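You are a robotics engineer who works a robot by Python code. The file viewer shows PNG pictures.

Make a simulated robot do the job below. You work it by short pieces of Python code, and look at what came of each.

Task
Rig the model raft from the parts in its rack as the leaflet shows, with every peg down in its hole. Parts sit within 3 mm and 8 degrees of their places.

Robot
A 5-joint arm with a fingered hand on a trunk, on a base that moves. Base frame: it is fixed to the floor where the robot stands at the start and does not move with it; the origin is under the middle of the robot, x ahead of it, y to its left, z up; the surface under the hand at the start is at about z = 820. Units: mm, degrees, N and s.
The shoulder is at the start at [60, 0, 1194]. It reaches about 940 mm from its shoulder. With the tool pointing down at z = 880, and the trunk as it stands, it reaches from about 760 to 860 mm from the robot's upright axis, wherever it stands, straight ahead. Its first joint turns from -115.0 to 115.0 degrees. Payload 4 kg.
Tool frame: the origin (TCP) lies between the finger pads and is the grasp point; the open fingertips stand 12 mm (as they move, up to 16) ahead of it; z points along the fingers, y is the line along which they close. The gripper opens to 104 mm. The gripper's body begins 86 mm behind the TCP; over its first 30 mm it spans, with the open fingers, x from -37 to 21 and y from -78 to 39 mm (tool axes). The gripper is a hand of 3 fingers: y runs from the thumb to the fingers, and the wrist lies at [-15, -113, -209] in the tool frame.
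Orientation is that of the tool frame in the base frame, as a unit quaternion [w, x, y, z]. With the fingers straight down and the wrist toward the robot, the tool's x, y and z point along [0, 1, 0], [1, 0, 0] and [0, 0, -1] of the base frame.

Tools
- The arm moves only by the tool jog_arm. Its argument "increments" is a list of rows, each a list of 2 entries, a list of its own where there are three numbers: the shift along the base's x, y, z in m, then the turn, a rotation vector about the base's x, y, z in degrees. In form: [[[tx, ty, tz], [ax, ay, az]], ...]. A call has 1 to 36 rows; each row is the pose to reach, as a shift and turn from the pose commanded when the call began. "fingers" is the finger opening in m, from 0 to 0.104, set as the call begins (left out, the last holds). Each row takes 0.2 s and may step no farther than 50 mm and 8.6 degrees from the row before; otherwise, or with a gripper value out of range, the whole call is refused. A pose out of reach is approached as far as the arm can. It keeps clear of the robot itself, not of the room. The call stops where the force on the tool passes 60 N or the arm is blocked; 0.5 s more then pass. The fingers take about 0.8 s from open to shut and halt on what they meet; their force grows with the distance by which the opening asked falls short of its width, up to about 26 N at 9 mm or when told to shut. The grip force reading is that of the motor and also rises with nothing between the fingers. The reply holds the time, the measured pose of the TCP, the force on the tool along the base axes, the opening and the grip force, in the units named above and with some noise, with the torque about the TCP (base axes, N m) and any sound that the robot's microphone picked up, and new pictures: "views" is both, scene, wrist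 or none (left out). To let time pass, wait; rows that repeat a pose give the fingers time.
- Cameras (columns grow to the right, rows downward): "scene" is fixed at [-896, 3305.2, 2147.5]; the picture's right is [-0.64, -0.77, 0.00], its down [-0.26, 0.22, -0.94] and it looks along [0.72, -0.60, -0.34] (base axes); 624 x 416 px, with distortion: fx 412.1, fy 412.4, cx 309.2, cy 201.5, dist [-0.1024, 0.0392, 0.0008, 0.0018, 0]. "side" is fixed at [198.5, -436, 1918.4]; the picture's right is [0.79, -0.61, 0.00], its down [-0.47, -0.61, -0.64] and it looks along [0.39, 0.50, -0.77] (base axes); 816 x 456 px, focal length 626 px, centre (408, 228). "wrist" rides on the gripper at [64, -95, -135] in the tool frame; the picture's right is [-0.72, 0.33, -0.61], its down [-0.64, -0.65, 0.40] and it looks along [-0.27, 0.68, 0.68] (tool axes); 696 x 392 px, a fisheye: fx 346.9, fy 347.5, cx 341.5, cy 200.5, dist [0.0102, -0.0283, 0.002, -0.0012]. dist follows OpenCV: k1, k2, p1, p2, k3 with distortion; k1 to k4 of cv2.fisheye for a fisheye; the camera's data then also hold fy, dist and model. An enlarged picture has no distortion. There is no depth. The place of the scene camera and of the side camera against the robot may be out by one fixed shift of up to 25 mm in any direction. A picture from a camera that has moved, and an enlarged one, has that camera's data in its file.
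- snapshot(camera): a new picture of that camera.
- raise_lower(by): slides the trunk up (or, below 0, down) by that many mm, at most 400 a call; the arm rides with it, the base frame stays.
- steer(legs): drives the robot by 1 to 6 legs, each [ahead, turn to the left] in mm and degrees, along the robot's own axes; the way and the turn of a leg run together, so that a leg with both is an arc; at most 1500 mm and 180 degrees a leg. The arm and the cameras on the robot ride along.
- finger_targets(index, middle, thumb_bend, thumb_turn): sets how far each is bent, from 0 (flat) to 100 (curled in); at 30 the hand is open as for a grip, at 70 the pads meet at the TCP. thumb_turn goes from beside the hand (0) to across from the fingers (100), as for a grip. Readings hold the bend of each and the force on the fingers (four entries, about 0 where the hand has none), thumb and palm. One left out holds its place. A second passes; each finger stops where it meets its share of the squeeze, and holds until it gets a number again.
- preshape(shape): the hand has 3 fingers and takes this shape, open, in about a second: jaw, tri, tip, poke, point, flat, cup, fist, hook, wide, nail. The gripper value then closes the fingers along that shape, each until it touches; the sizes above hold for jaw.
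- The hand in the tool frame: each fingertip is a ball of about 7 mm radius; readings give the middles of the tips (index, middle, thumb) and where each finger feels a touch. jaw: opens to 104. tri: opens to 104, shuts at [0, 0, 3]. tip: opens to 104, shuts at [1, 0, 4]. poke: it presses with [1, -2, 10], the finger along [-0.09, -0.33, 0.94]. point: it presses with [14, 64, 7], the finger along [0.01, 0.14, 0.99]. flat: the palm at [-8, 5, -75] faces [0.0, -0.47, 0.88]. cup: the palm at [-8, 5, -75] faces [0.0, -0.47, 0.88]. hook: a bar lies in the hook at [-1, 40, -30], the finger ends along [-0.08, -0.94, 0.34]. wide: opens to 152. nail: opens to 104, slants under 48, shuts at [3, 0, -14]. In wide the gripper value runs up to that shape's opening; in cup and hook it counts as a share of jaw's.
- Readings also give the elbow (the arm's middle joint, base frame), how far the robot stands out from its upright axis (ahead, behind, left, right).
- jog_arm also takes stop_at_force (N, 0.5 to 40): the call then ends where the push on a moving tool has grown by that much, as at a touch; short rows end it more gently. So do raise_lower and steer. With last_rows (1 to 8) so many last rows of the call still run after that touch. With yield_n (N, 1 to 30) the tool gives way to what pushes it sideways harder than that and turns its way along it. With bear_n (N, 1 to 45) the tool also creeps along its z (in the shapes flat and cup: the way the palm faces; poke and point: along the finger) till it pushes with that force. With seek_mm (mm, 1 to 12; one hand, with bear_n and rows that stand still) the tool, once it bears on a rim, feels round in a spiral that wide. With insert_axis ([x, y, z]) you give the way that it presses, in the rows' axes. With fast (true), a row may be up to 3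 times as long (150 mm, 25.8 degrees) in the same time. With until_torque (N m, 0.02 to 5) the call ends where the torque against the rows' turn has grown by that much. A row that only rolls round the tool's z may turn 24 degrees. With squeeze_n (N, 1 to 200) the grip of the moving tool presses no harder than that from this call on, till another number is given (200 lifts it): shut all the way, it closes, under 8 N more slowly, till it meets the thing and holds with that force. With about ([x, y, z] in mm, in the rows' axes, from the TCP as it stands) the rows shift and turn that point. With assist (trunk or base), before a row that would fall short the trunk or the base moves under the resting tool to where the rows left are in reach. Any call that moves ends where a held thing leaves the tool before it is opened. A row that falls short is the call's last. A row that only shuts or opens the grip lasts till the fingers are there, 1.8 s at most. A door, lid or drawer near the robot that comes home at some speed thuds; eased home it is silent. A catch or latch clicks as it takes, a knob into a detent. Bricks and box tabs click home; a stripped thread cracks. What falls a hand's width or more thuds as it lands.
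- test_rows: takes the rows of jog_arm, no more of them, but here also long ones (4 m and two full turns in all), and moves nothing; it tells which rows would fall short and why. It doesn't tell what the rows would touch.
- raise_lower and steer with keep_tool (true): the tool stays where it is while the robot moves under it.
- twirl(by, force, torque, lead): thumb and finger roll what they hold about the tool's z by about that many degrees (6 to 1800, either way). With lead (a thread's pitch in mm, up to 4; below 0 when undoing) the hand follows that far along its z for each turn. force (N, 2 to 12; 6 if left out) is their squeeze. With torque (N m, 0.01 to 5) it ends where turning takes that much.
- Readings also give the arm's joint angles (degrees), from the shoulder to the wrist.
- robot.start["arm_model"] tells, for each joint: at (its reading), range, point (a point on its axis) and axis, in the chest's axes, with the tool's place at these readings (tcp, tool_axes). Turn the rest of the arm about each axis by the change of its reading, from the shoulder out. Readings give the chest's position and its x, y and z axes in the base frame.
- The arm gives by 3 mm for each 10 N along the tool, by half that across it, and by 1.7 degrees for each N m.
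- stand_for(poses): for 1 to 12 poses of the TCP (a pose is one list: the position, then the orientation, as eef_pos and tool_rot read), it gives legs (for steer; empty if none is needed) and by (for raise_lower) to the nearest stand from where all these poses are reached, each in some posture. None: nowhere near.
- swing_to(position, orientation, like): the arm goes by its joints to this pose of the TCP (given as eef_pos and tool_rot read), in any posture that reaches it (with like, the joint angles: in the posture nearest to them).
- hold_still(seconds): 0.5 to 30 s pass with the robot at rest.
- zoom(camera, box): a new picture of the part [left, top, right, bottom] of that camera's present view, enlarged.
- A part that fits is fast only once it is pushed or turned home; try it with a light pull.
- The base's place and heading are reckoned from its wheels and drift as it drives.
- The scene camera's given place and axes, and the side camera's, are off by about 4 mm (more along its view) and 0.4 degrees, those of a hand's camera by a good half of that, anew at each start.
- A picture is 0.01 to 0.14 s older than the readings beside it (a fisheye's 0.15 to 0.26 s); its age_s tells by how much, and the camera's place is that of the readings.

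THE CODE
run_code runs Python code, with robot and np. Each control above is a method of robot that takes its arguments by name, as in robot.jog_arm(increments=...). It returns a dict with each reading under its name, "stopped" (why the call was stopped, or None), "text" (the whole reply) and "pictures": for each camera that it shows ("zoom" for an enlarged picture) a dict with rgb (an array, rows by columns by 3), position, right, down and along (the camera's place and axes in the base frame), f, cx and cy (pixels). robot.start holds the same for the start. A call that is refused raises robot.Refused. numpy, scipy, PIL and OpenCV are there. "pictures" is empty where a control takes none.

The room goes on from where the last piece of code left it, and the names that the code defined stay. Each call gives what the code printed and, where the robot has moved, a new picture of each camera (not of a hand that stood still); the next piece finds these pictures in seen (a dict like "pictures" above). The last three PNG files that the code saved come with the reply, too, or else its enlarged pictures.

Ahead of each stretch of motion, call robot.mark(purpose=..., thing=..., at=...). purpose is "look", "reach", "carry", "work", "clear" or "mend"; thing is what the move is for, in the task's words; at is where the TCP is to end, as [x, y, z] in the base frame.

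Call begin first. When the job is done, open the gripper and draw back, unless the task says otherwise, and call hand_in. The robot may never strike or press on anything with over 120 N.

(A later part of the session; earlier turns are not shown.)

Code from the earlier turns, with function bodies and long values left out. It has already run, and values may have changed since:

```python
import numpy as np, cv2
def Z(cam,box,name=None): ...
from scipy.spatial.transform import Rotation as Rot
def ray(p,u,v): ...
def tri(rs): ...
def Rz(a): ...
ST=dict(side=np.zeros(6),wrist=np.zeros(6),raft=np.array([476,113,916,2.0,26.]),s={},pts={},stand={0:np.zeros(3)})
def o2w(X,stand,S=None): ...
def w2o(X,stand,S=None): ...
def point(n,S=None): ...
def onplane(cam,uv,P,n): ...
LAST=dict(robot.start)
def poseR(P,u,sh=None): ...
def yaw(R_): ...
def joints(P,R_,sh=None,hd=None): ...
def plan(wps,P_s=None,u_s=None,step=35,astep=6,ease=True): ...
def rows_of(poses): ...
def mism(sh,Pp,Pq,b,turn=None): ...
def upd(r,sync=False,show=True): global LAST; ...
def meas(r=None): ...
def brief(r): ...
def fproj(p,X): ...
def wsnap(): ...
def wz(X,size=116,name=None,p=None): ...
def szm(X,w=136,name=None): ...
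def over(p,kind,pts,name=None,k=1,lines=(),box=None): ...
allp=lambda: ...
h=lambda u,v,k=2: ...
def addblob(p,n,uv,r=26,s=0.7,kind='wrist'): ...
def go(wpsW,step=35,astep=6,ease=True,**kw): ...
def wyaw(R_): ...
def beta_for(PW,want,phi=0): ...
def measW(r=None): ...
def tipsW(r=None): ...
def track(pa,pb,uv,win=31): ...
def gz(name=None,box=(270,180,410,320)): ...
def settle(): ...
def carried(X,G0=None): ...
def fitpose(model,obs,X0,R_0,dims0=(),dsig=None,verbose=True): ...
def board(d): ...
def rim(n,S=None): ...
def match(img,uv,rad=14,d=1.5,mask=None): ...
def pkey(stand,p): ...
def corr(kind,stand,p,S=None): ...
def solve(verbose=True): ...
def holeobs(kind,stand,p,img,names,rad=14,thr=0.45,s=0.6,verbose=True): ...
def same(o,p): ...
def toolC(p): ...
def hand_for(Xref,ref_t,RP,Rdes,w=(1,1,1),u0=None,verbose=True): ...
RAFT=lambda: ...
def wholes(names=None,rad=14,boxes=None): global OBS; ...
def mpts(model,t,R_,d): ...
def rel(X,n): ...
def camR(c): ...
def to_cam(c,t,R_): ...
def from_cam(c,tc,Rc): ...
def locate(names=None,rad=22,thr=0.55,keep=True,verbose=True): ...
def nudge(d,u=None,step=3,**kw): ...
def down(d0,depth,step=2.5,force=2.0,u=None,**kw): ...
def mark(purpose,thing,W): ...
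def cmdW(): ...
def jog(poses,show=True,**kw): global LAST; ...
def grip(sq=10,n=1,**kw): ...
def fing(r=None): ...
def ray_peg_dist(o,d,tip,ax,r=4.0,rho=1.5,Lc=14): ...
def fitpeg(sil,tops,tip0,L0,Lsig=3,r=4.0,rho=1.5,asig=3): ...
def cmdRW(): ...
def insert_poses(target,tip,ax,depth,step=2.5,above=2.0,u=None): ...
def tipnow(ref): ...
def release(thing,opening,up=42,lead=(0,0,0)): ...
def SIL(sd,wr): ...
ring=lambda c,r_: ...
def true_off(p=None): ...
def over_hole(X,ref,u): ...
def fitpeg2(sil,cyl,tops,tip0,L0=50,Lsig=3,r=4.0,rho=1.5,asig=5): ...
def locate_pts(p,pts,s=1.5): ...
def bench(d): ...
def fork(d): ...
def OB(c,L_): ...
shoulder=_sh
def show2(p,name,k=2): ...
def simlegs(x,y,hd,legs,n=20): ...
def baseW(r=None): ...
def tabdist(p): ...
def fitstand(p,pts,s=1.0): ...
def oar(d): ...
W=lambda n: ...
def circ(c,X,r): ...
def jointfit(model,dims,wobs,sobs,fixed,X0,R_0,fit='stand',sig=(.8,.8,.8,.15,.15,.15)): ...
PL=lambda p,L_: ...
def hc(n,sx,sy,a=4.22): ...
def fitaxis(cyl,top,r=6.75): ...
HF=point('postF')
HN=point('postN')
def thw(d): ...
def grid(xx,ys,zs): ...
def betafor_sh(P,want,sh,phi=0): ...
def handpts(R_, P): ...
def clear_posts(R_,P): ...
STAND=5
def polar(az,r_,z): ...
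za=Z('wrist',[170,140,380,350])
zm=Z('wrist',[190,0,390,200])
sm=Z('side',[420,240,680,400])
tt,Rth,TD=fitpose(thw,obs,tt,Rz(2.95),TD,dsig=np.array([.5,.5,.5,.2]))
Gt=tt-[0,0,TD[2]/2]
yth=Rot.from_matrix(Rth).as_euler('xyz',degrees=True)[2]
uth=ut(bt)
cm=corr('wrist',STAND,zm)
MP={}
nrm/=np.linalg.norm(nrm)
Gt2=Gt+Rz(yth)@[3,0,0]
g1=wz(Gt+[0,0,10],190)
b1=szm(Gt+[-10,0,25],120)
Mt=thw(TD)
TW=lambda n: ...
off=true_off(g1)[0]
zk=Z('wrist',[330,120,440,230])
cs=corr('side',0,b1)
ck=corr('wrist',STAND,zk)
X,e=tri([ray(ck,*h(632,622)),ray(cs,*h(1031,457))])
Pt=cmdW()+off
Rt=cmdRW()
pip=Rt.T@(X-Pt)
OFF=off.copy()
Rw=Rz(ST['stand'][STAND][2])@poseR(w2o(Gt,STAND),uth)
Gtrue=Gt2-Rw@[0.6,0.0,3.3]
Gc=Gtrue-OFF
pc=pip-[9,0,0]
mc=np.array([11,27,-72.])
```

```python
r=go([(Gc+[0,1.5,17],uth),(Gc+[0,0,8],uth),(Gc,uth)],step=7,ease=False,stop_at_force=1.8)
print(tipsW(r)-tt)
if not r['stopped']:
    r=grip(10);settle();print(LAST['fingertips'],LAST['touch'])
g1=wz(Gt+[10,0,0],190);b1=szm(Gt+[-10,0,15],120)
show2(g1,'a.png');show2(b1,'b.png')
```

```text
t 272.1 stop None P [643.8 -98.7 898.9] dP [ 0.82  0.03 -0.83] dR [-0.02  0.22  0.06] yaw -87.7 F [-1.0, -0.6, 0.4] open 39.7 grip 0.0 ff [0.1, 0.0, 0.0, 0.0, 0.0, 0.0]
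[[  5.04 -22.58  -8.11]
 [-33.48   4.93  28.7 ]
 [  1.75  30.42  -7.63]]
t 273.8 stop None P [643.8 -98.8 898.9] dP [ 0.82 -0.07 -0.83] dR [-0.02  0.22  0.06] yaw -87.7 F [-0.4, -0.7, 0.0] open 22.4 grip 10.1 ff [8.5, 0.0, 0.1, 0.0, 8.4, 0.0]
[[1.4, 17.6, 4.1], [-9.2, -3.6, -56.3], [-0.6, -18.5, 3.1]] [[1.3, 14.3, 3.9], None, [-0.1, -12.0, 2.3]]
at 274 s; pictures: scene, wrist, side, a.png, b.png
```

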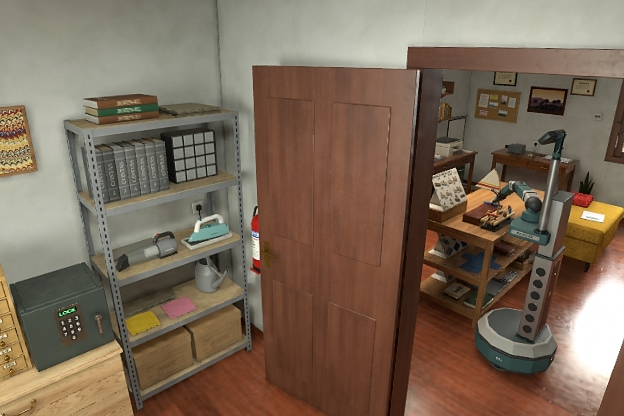

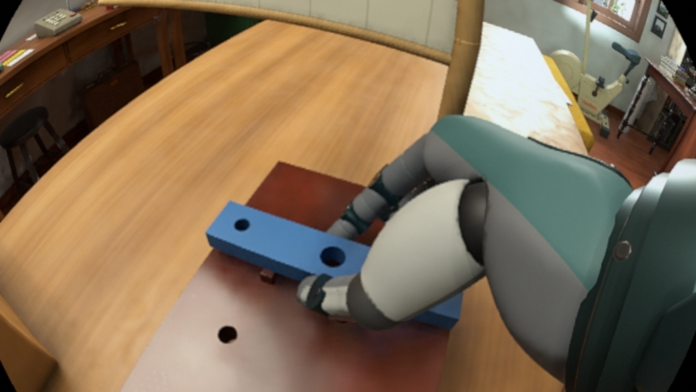

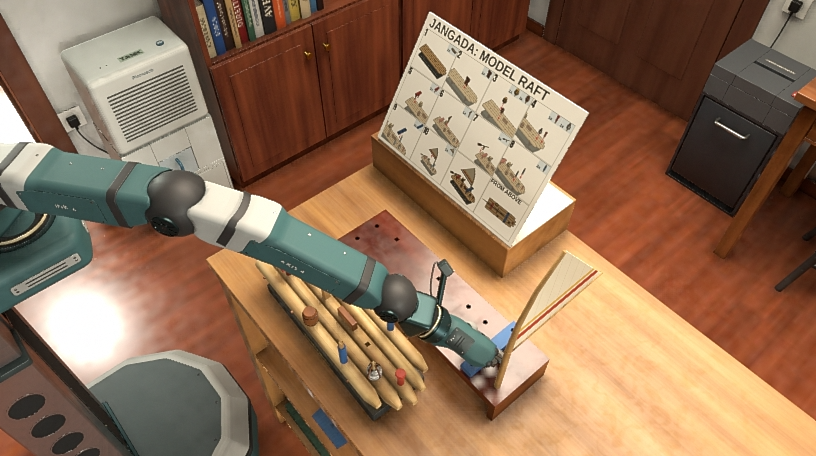

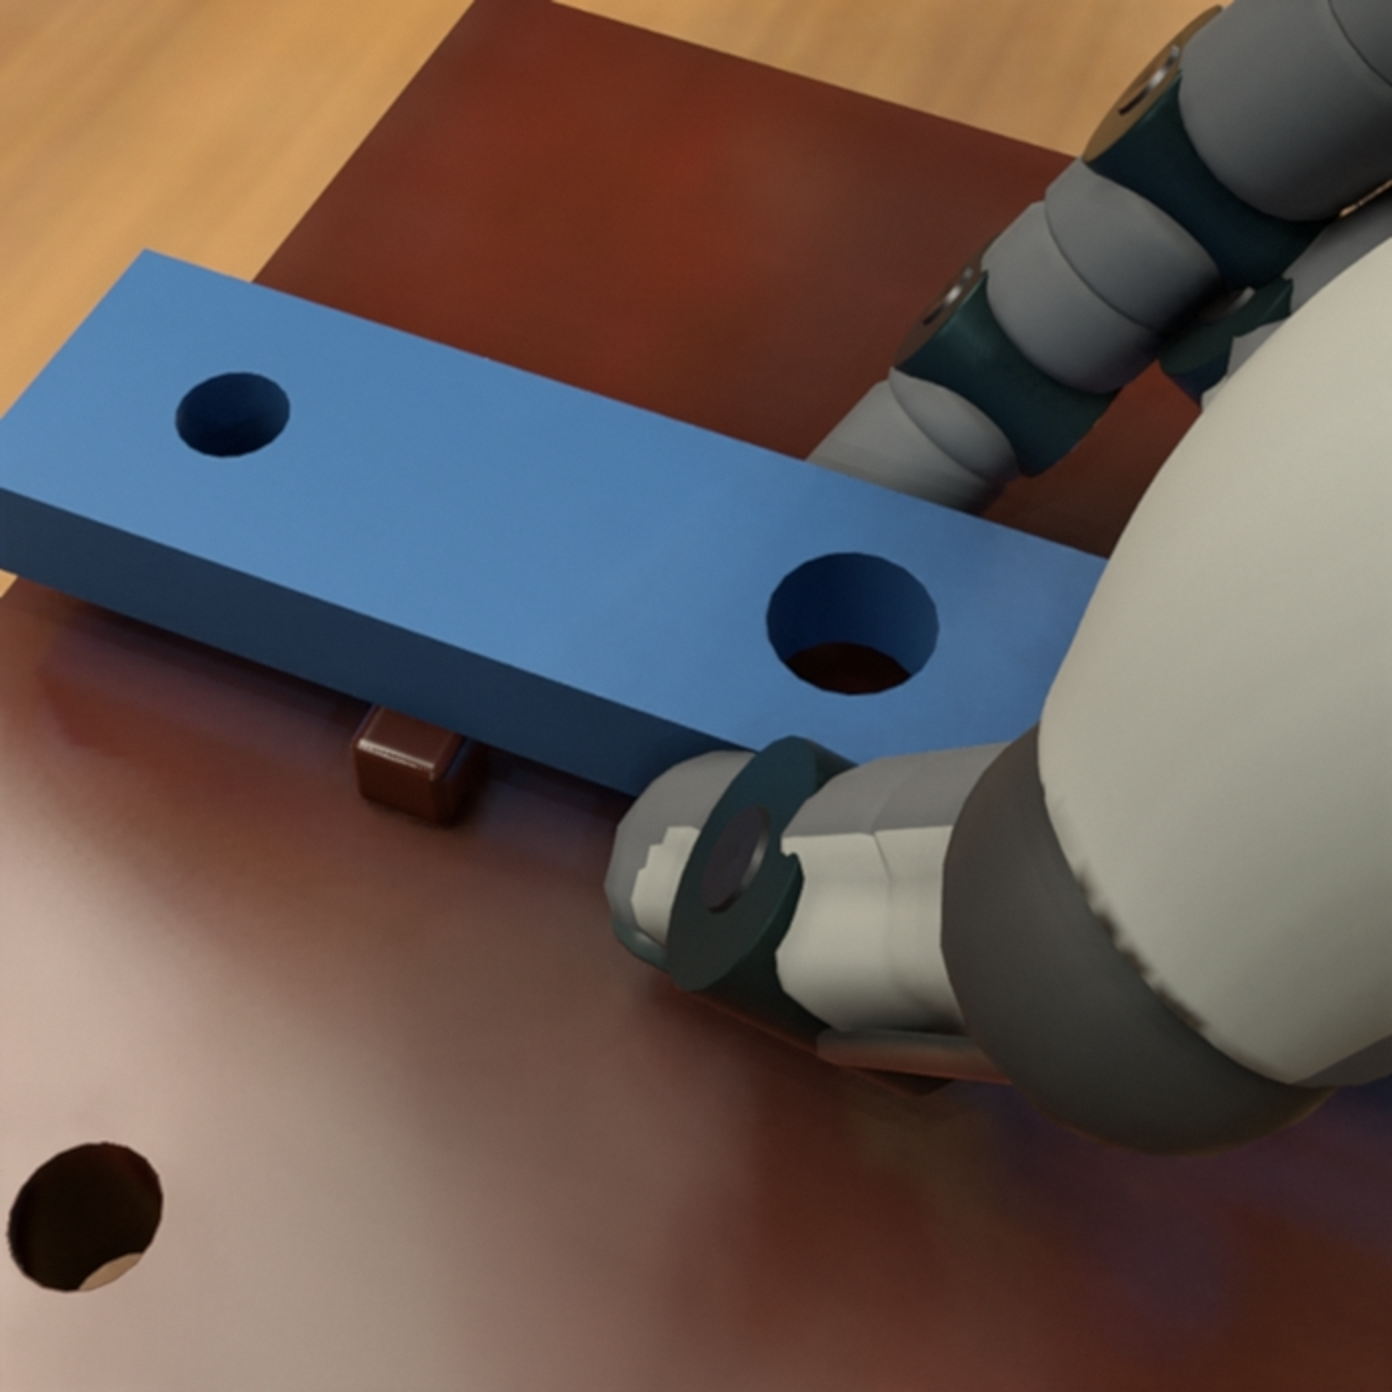

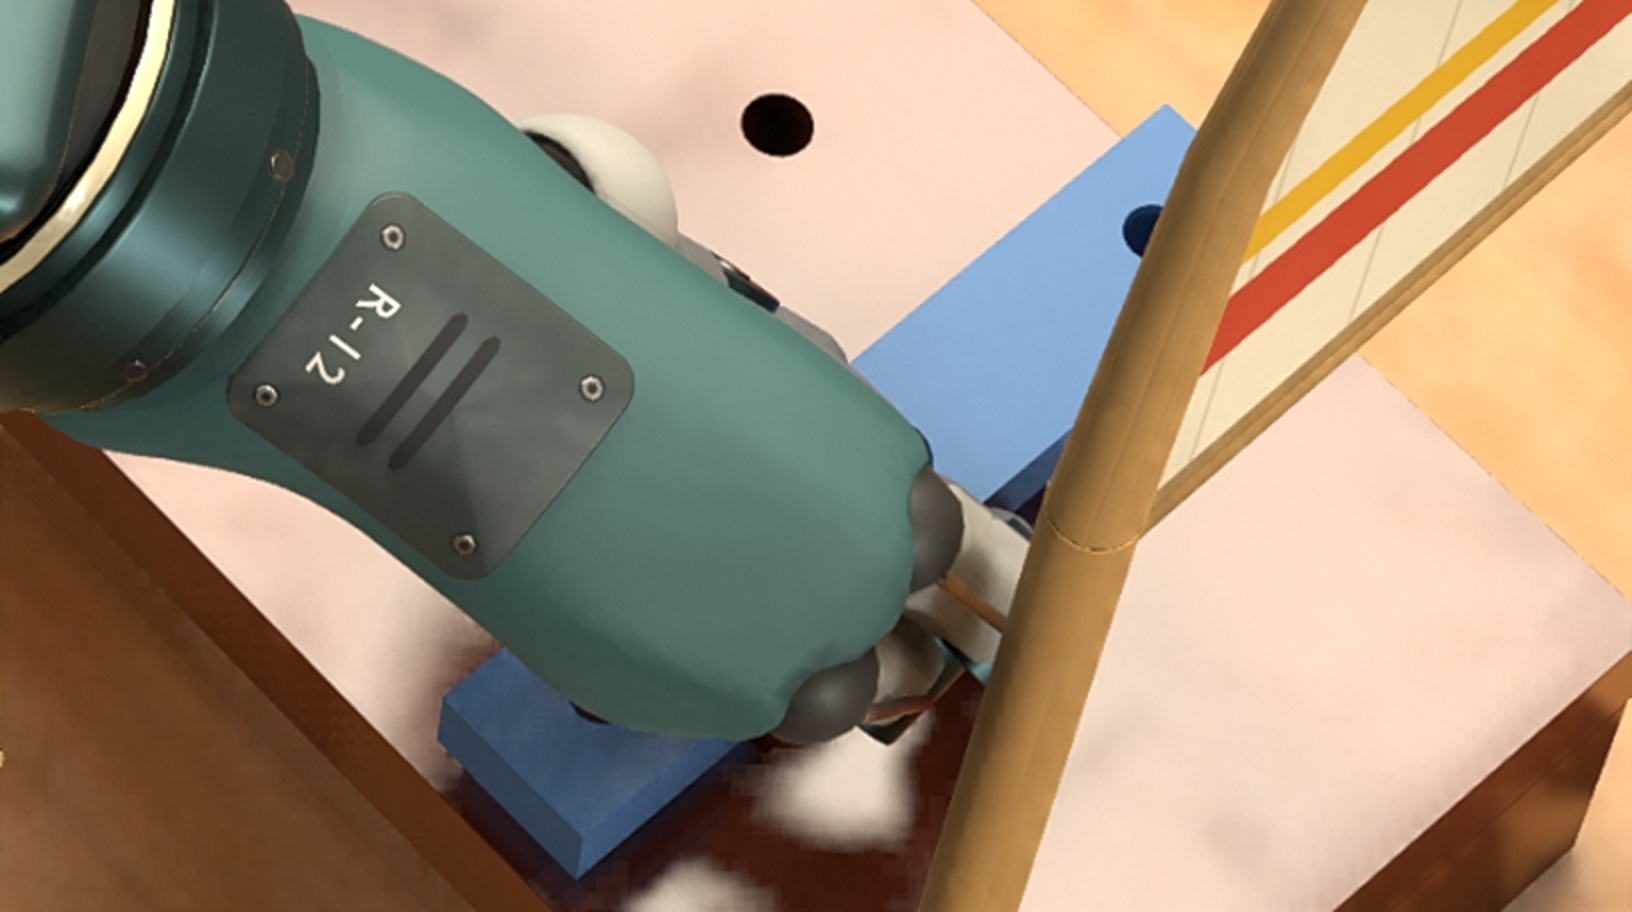

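```python
Hm=point('mast');PT=(HF+HN)/2
Gp=np.r_[PT[:2],Hm[2]+48.3+5.9]
mark('carry','blue thwart',Gp)
Pc=cmdW();dG=Pc+OFF-Gt
r=go([(Pc+[0,1,12],uth)],step=4,ease=False,stop_at_force=4)
if not r['stopped']:
    Ph=np.r_[PT[:2],975.3+15+5.9]+dG-OFF
    r=go([(Pc+[0,18,50],uth),(Pc+[-15,45,108],uth),(Ph+[50,-40,16],uth),(Ph,uth)],step=28)
    settle();print(LAST['fingertips'],LAST['touch'])
Pt=cmdW()
g1=wz(Pt+[0,0,-15],280);b1=szm(Pt+[0,0,-20],140)
show2(g1,'a.png');show2(b1,'b.png')
```

```text
t 275.4 stop None P [643.3 -98.7 910.7] dP [ 0.3  -0.97 -1.03] dR [-0.02  0.22  0.02] yaw -87.7 F [0.4, 0.2, -0.6] open 22.4 grip 10.0 ff [8.5, 0.0, 0.1, 0.0, 8.5, 0.1]
t 278.4 stop None P [469.3  37.7 998.9] dP [ 1.41 -3.4   1.25] dR [-0.24 -0.03  0.06] yaw -91.9 F [0.0, -1.1, -0.8] open 21.8 grip 9.8 ff [8.3, 0.0, 0.0, 0.0, 8.5, 0.0]
[[1.4, 17.6, 4.1], [-8.7, -2.8, -58.8], [-0.6, -18.5, 3.1]] [[1.3, 13.9, 4.3], None, [-0.3, -12.2, 3.6]]
at 279 s; pictures: scene, wrist, side, a.png, b.png
```

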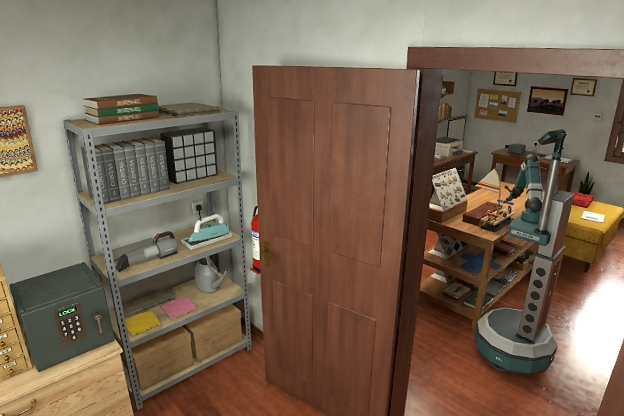

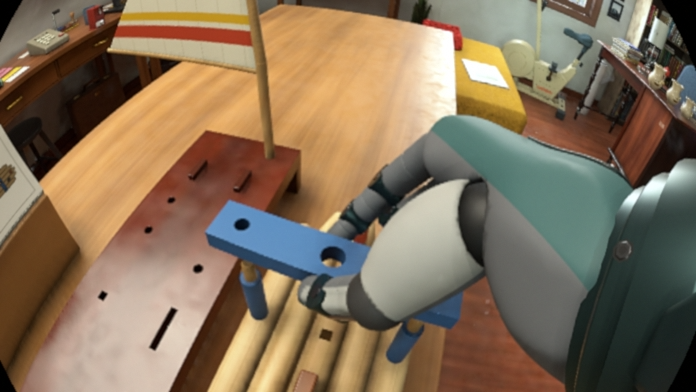

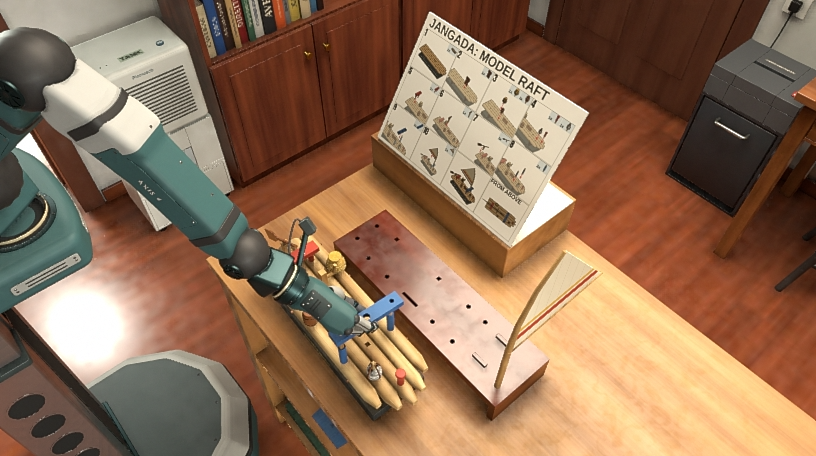

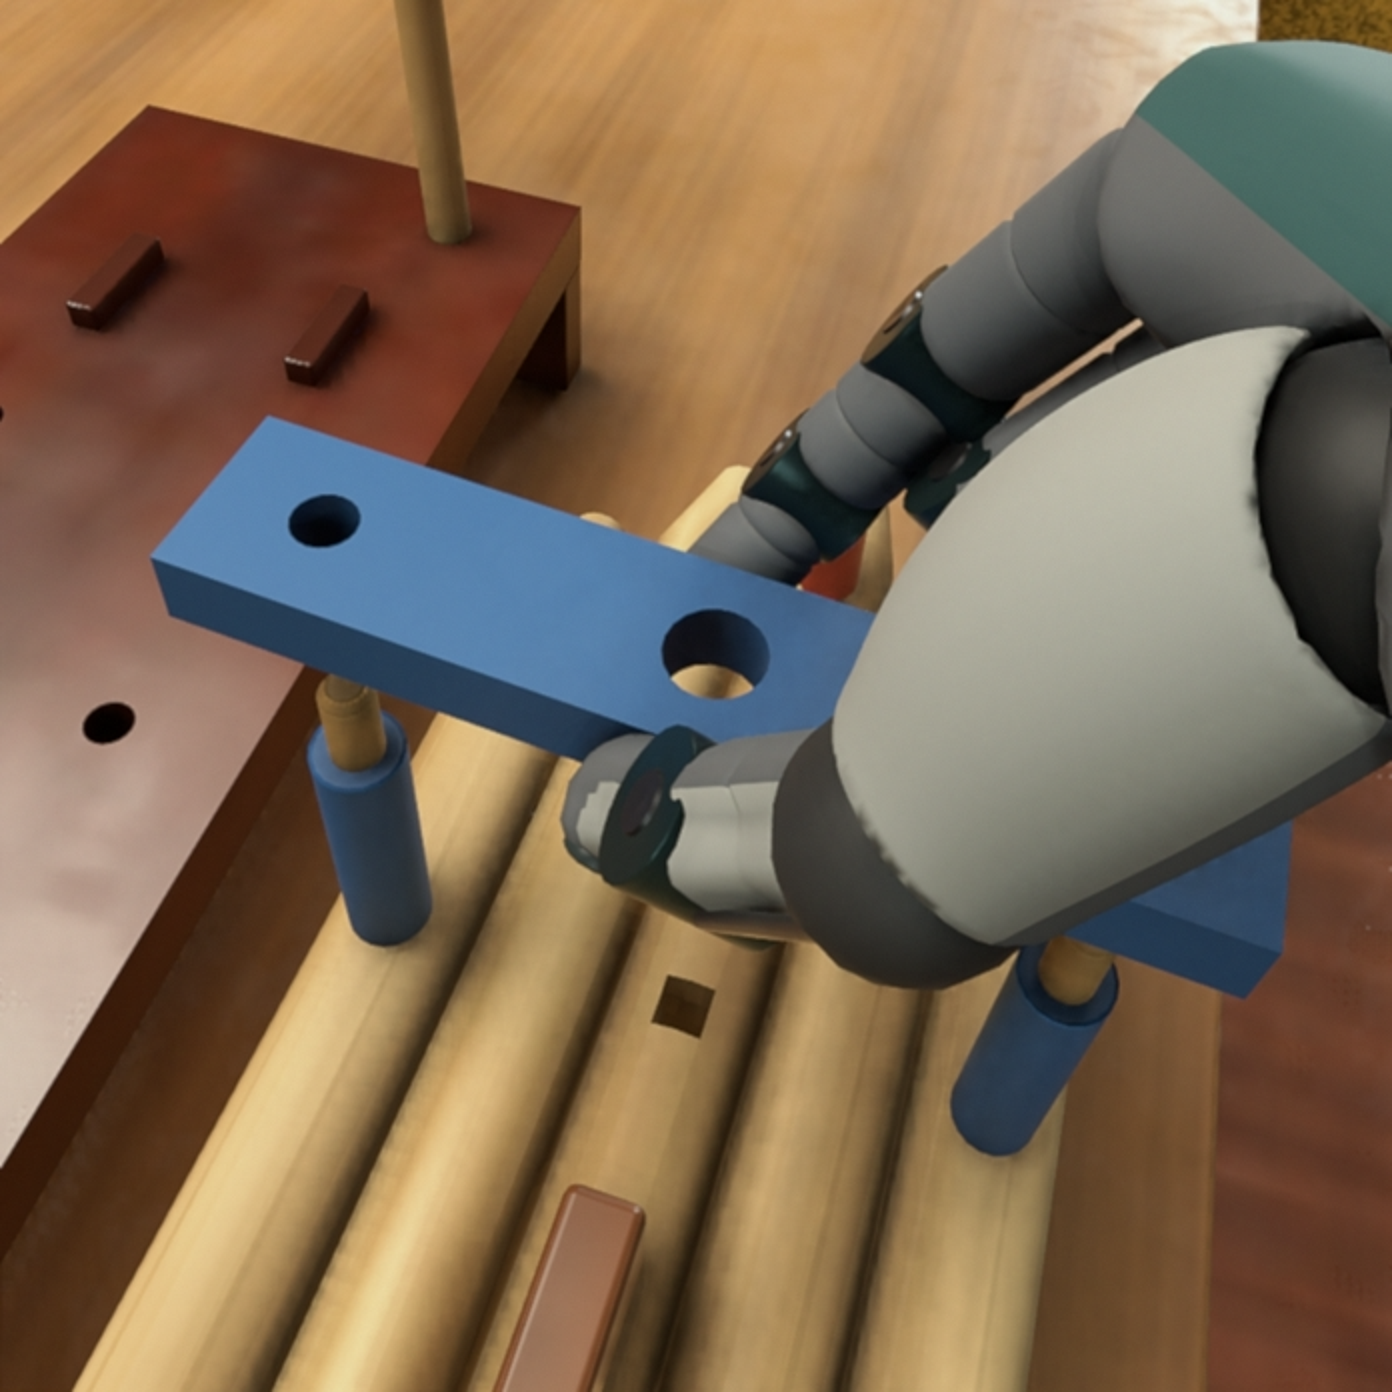

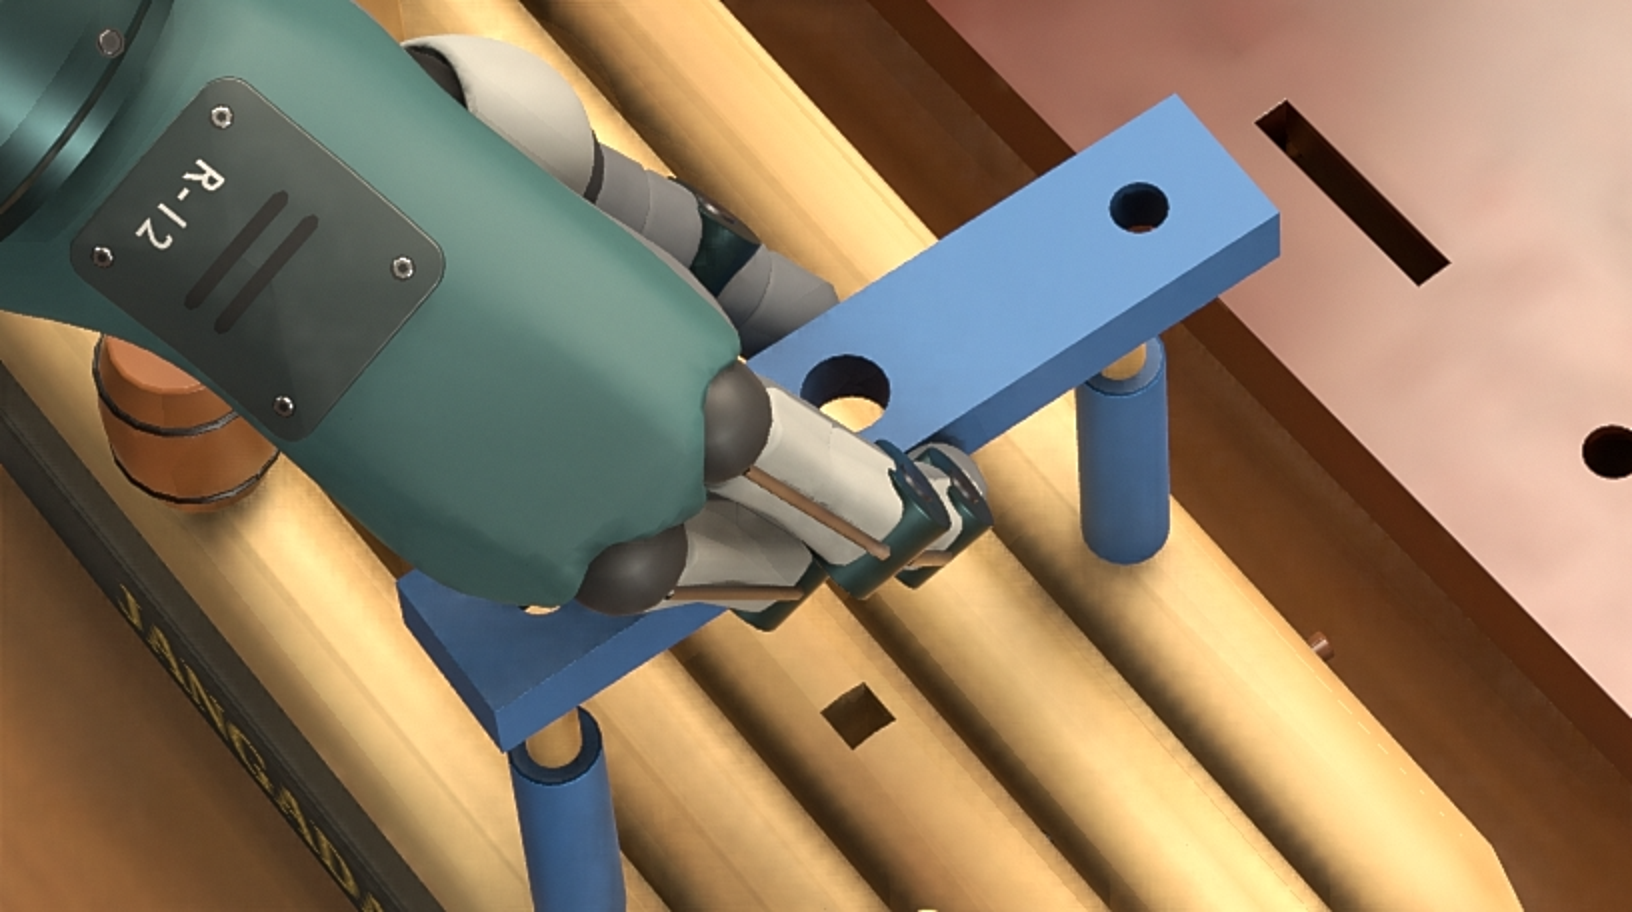

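```python
t1,R1=jointfit(thw,TD,PL(g1,[('tfx',(267,416),.6),('tax',(150,558),.6),('bax',(169,616),.6),('hx',(324,521),.6),('hm',(716,654),.6),('tan',(1282,950),.7),('ban',(1245,998),.7)]),
 PL(b1,[('tax',(1175,94),.6),('tfx',(1280,213),.6),('bfx',(1280,254),.6),('hx',(1139,207),.6),('tfn',(495,712),.7),('bfn',(502,751),.7),('tan',(397,581),.7)]),
 PL(g1,[(hc('mast',1,-1),(669,975),.7),(hc('mast',-1,-1),(715,990),.7),(hc('mast',-1,1),(700,1037),.7),(hc('mast',1,1),(652,1021),.7),('rFR',(149,105),1),('rNR',(581,207),1),('rboll',(109,722),1)]),Pt,Rz(0),sig=(.5,.5,.8,.15,.15,.15))
PF=HF+[0,0,67.05];PN=HN+[0,0,67.05]
print('far',t1+R1@np.array(Mt['ux'])-PF,'near',t1+R1@np.array(Mt['un'])-PN)
Rt=cmdRW();RP=Rt.T@R1;ctr=t1+R1@[0,0,-TD[2]];ref=Rt.T@(ctr-cmdW())
Rdes=Rz(np.degrees(np.arctan2(*(HF-HN)[[1,0]])));print(Rot.from_matrix(Rdes).as_euler('xyz',degrees=True))
for w in[(1,1,1),(1,1,0.01)]: hand_for(np.r_[PT[:2],979],ref,RP,Rdes,w=w)
sh0=o2w(shoulder(),STAND);hv=np.array([np.cos(np.radians(baseW()[2])),np.sin(np.radians(baseW()[2])),0])
for k in(0,20,40,60): print(k,Rot.from_matrix(poseR(np.r_[PT[:2],985]+dG,RP@[0,0,1],sh0-k*hv)@RP).as_euler('xyz',degrees=True))
```

```text
t [ 478.19   42.23 1003.88] rot [-0.34 -2.89 -2.01] cam [ 0.   -0.   -0.17 -0.92 -0.46 -0.02] stand [ 9.3   5.78 -1.89] rms 15.08 max 80.6
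far [ 1.29 -5.77 19.58] near [ 1.72  0.92 14.35]
[0.   0.   1.68]
hand [473.77  51.88 984.62] u [ 0.53  0.   -0.85] left [-0.48  0.71 -0.91]
hand [473.8   51.88 984.64] u [ 0.54 -0.   -0.84] left [-0.    0.   -1.71]
0 [ 0.   0.  -0.1]
20 [0.   0.   1.43]
40 [0.  0.  2.9]
60 [0.   0.   4.32]
at 279 s; pictures: none, as the robot has not moved
```

```python
ST['stand'][5]=np.array([8.95,7.65,0.9])
t1,R1=jointfit(thw,TD,PL(g1,[('tfx',(267,416),.6),('tax',(150,558),.6),('bax',(169,616),.6),('hx',(324,521),.6),('hm',(716,654),.6),('tan',(1282,950),.7),('ban',(1245,998),.7)]),
 PL(b1,[('tax',(1175,94),.6),('tfx',(1280,213),.6),('bfx',(1280,254),.6),('hx',(1139,207),.6),('tfn',(495,712),.7),('bfn',(502,751),.7),('tan',(397,581),.7)]),
 PL(g1,[(hc('mast',1,-1),(669,975),.7),(hc('mast',-1,-1),(715,990),.7),(hc('mast',-1,1),(700,1037),.7),(hc('mast',1,1),(652,1021),.7),('rFR',(149,105),1),('rNR',(581,207),1),('rkeg',(109,722),1)]),Pt,Rz(0),fit='pose',sig=(1.5,1.5,1.5,.2,.2,.2))
print('far',t1+R1@np.array(Mt['ux'])-PF,'near',t1+R1@np.array(Mt['un'])-PN)
Rt=cmdRW();RP=Rt.T@R1;ctr=t1+R1@[0,0,-TD[2]];ref=Rt.T@(ctr-cmdW())
for w in[(1,1,1),(1,1,0.01)]: hand_for(np.r_[PT[:2],979],ref,RP,Rdes,w=w)
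sh0=o2w(shoulder(),STAND);hv=np.array([np.cos(np.radians(baseW()[2])),np.sin(np.radians(baseW()[2])),0])
for k in(0,20,40,60): print(k,Rot.from_matrix(poseR(np.r_[PT[:2],985]+dG,RP@[0,0,1],sh0-k*hv)@RP).as_euler('xyz',degrees=True))
```

```text
t [ 479.09   42.48 1003.14] rot [ 0.06 -0.45 -0.47] cam [-1.15 -0.96 -0.17  0.07  0.07  0.12] stand [8.95 7.65 0.9 ] rms 0.61 max 1.1
far [ 1.79 -4.02 16.62] near [ 2.04 -0.12 15.8 ]
hand [475.89  49.57 985.14] u [ 0.57  0.01 -0.82] left [-0.54  0.73 -1.02]
hand [475.88  49.53 985.17] u [ 0.58  0.   -0.82] left [-0.    0.   -1.82]
0 [ 0.    0.   -0.27]
20 [0.   0.   1.27]
40 [0.   0.   2.75]
60 [0.   0.   4.17]
at 279 s; pictures: none, as the robot has not moved
```

```python
Ph,uh=hand_for(np.r_[PT[:2],975.3+3.6],ref,RP,Rdes,w=(1,.55,1.2))
r=go([(Ph+[0,0,5],uh),(Ph,uh)],step=4,astep=1.5,ease=False,stop_at_force=2.0)
settle();print(LAST['fingertips'],LAST['touch'])
Pt=cmdW()
g1=wz(Pt+[0,0,-15],280);b1=szm(Pt+[0,0,-20],140)
show2(g1,'a.png');show2(b1,'b.png')
```

```text
hand [475.94  49.53 985.08] u [ 0.55  0.01 -0.83] left [-0.36  1.62 -0.47]
t 280.2 stop None P [465.6  41.8 985.1] dP [-0.48 -1.4   0.02] dR [0.1  0.06 0.05] yaw -90.2 F [0.3, 0.1, 0.7] open 21.8 grip 9.5 ff [8.5, 0.1, 0.1, 0.1, 8.4, 0.0]
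[[1.4, 17.6, 4.1], [-8.7, -2.8, -58.8], [-0.6, -18.5, 3.1]] [[1.6, 14.6, 4.2], None, [-0.8, -11.6, 2.5]]
at 281 s; pictures: scene, wrist, side, a.png, b.png
```

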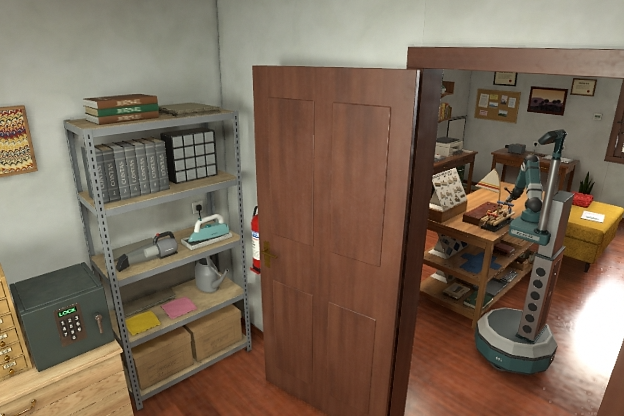

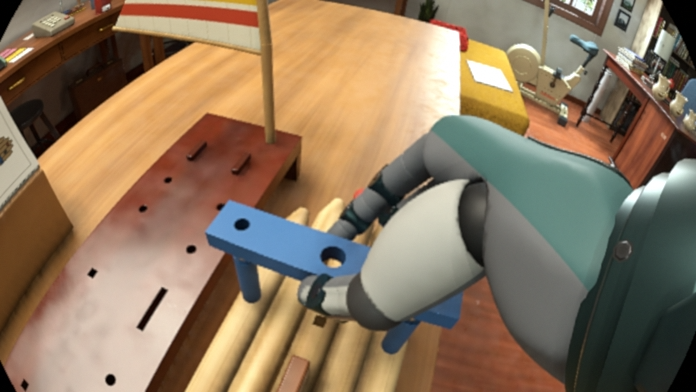

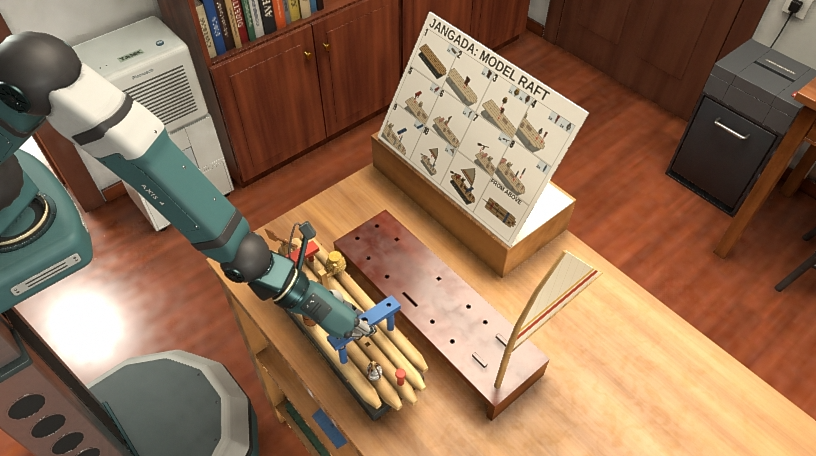

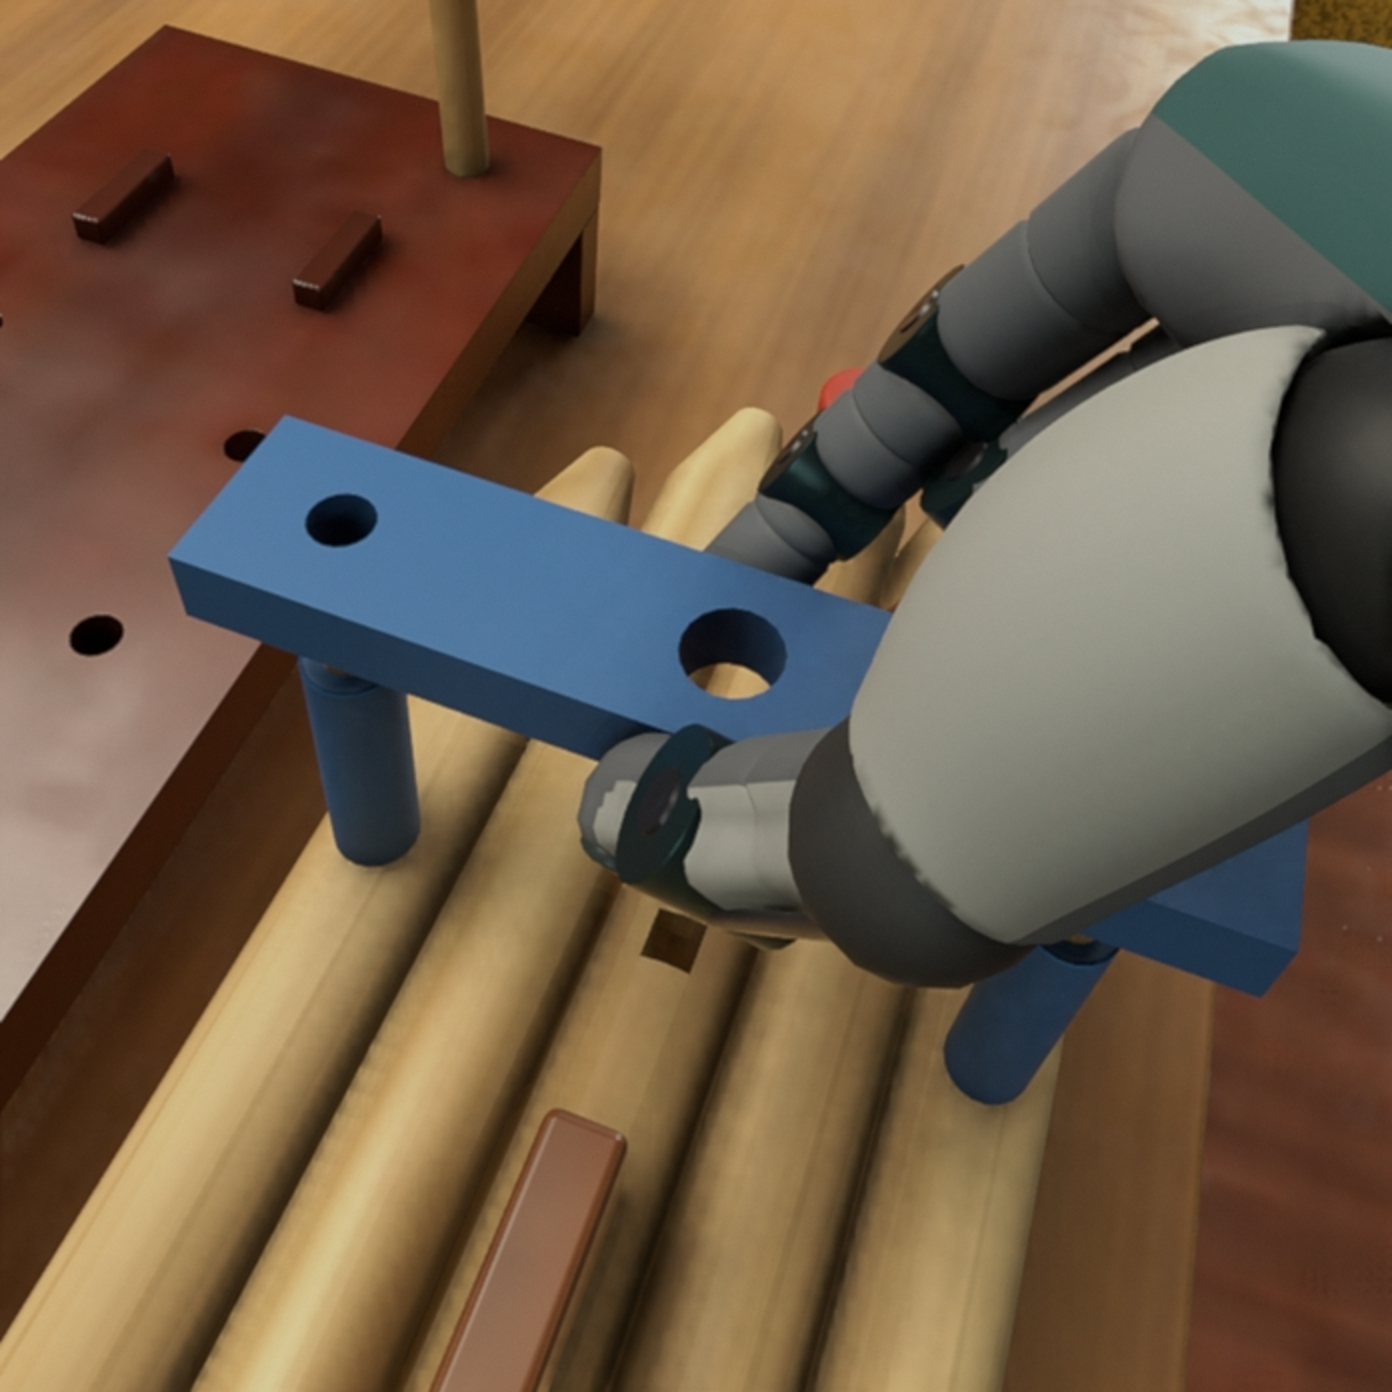

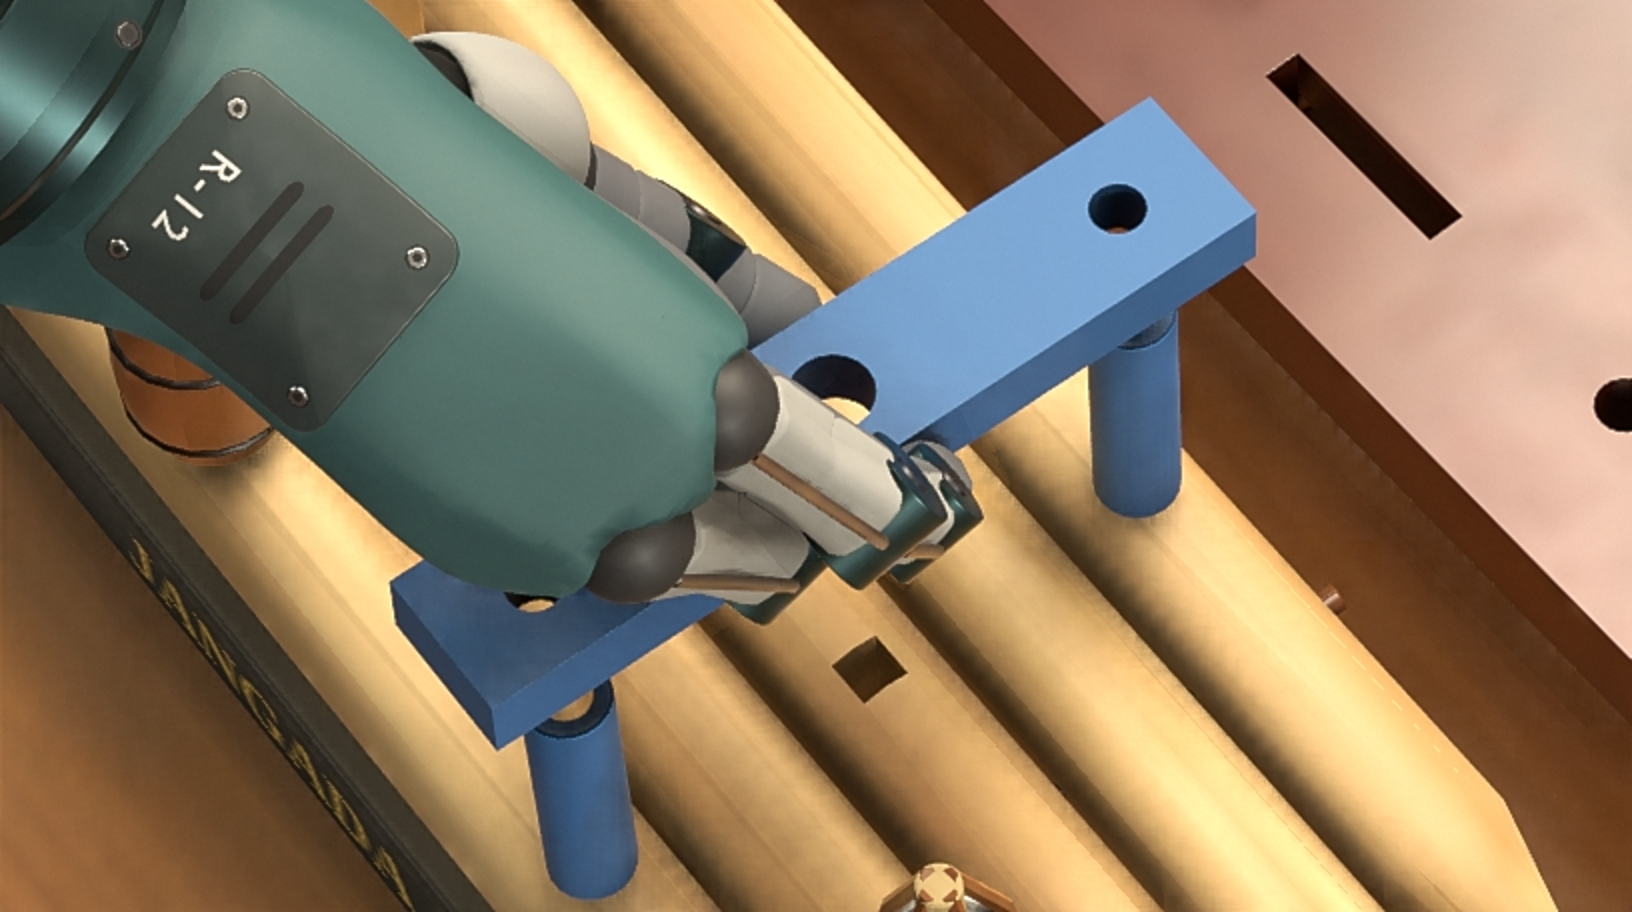

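```python
t1,R1=jointfit(thw,TD,PL(g1,[('tfx',(285,415),.6),('tax',(167,557),.6),('bax',(187,615),.6),('hx',(341,520),.6),('hm',(733,653),.6),('tan',(1298,949),.7),('ban',(1261,997),.7)]),
 PL(b1,[('tax',(1151,97),.6),('tfx',(1256,212),.6),('bfx',(1256,256),.6),('hx',(1117,209),.6),('tfn',(490,708),.7),('bfn',(498,750),.7),('tan',(390,581),.7)]),
 PL(g1,[(hc('mast',1,-1),(660,910),1),(hc('mast',-1,1),(690,973),.7),(hc('mast',1,1),(640,956),.7),('rFR',(166,25),1),('rNR',(602,149),1),('rkeg',(96,635),1)]),Pt,Rz(0),fit='pose',sig=(1.5,1.5,1.5,.2,.2,.2))
eF=t1+R1@np.array(Mt['ux'])-PF;eN=t1+R1@np.array(Mt['un'])-PN;print('far',eF,'near',eN)
over(b1,'side',[PF,PN],'b.png',2,lines=[ring(H_+[0,0,z],6.85) for H_ in(HF,HN) for z in(0,48.3)])
over(g1,'wrist',[PF,PN],'a.png',2,lines=[ring(H_+[0,0,z],6.85) for H_ in(HF,HN) for z in(0,48.3)])
```

```text
t [475.87  45.41 989.75] rot [-0.51  1.62  1.03] cam [-1.37 -1.72 -0.04 -0.02 -0.04  0.09] stand [8.95 7.65 0.9 ] rms 0.61 max 1.6
far [-1.88  0.14  1.35] near [-1.58  1.33  4.29]
at 281 s; pictures: b.png, a.png
```

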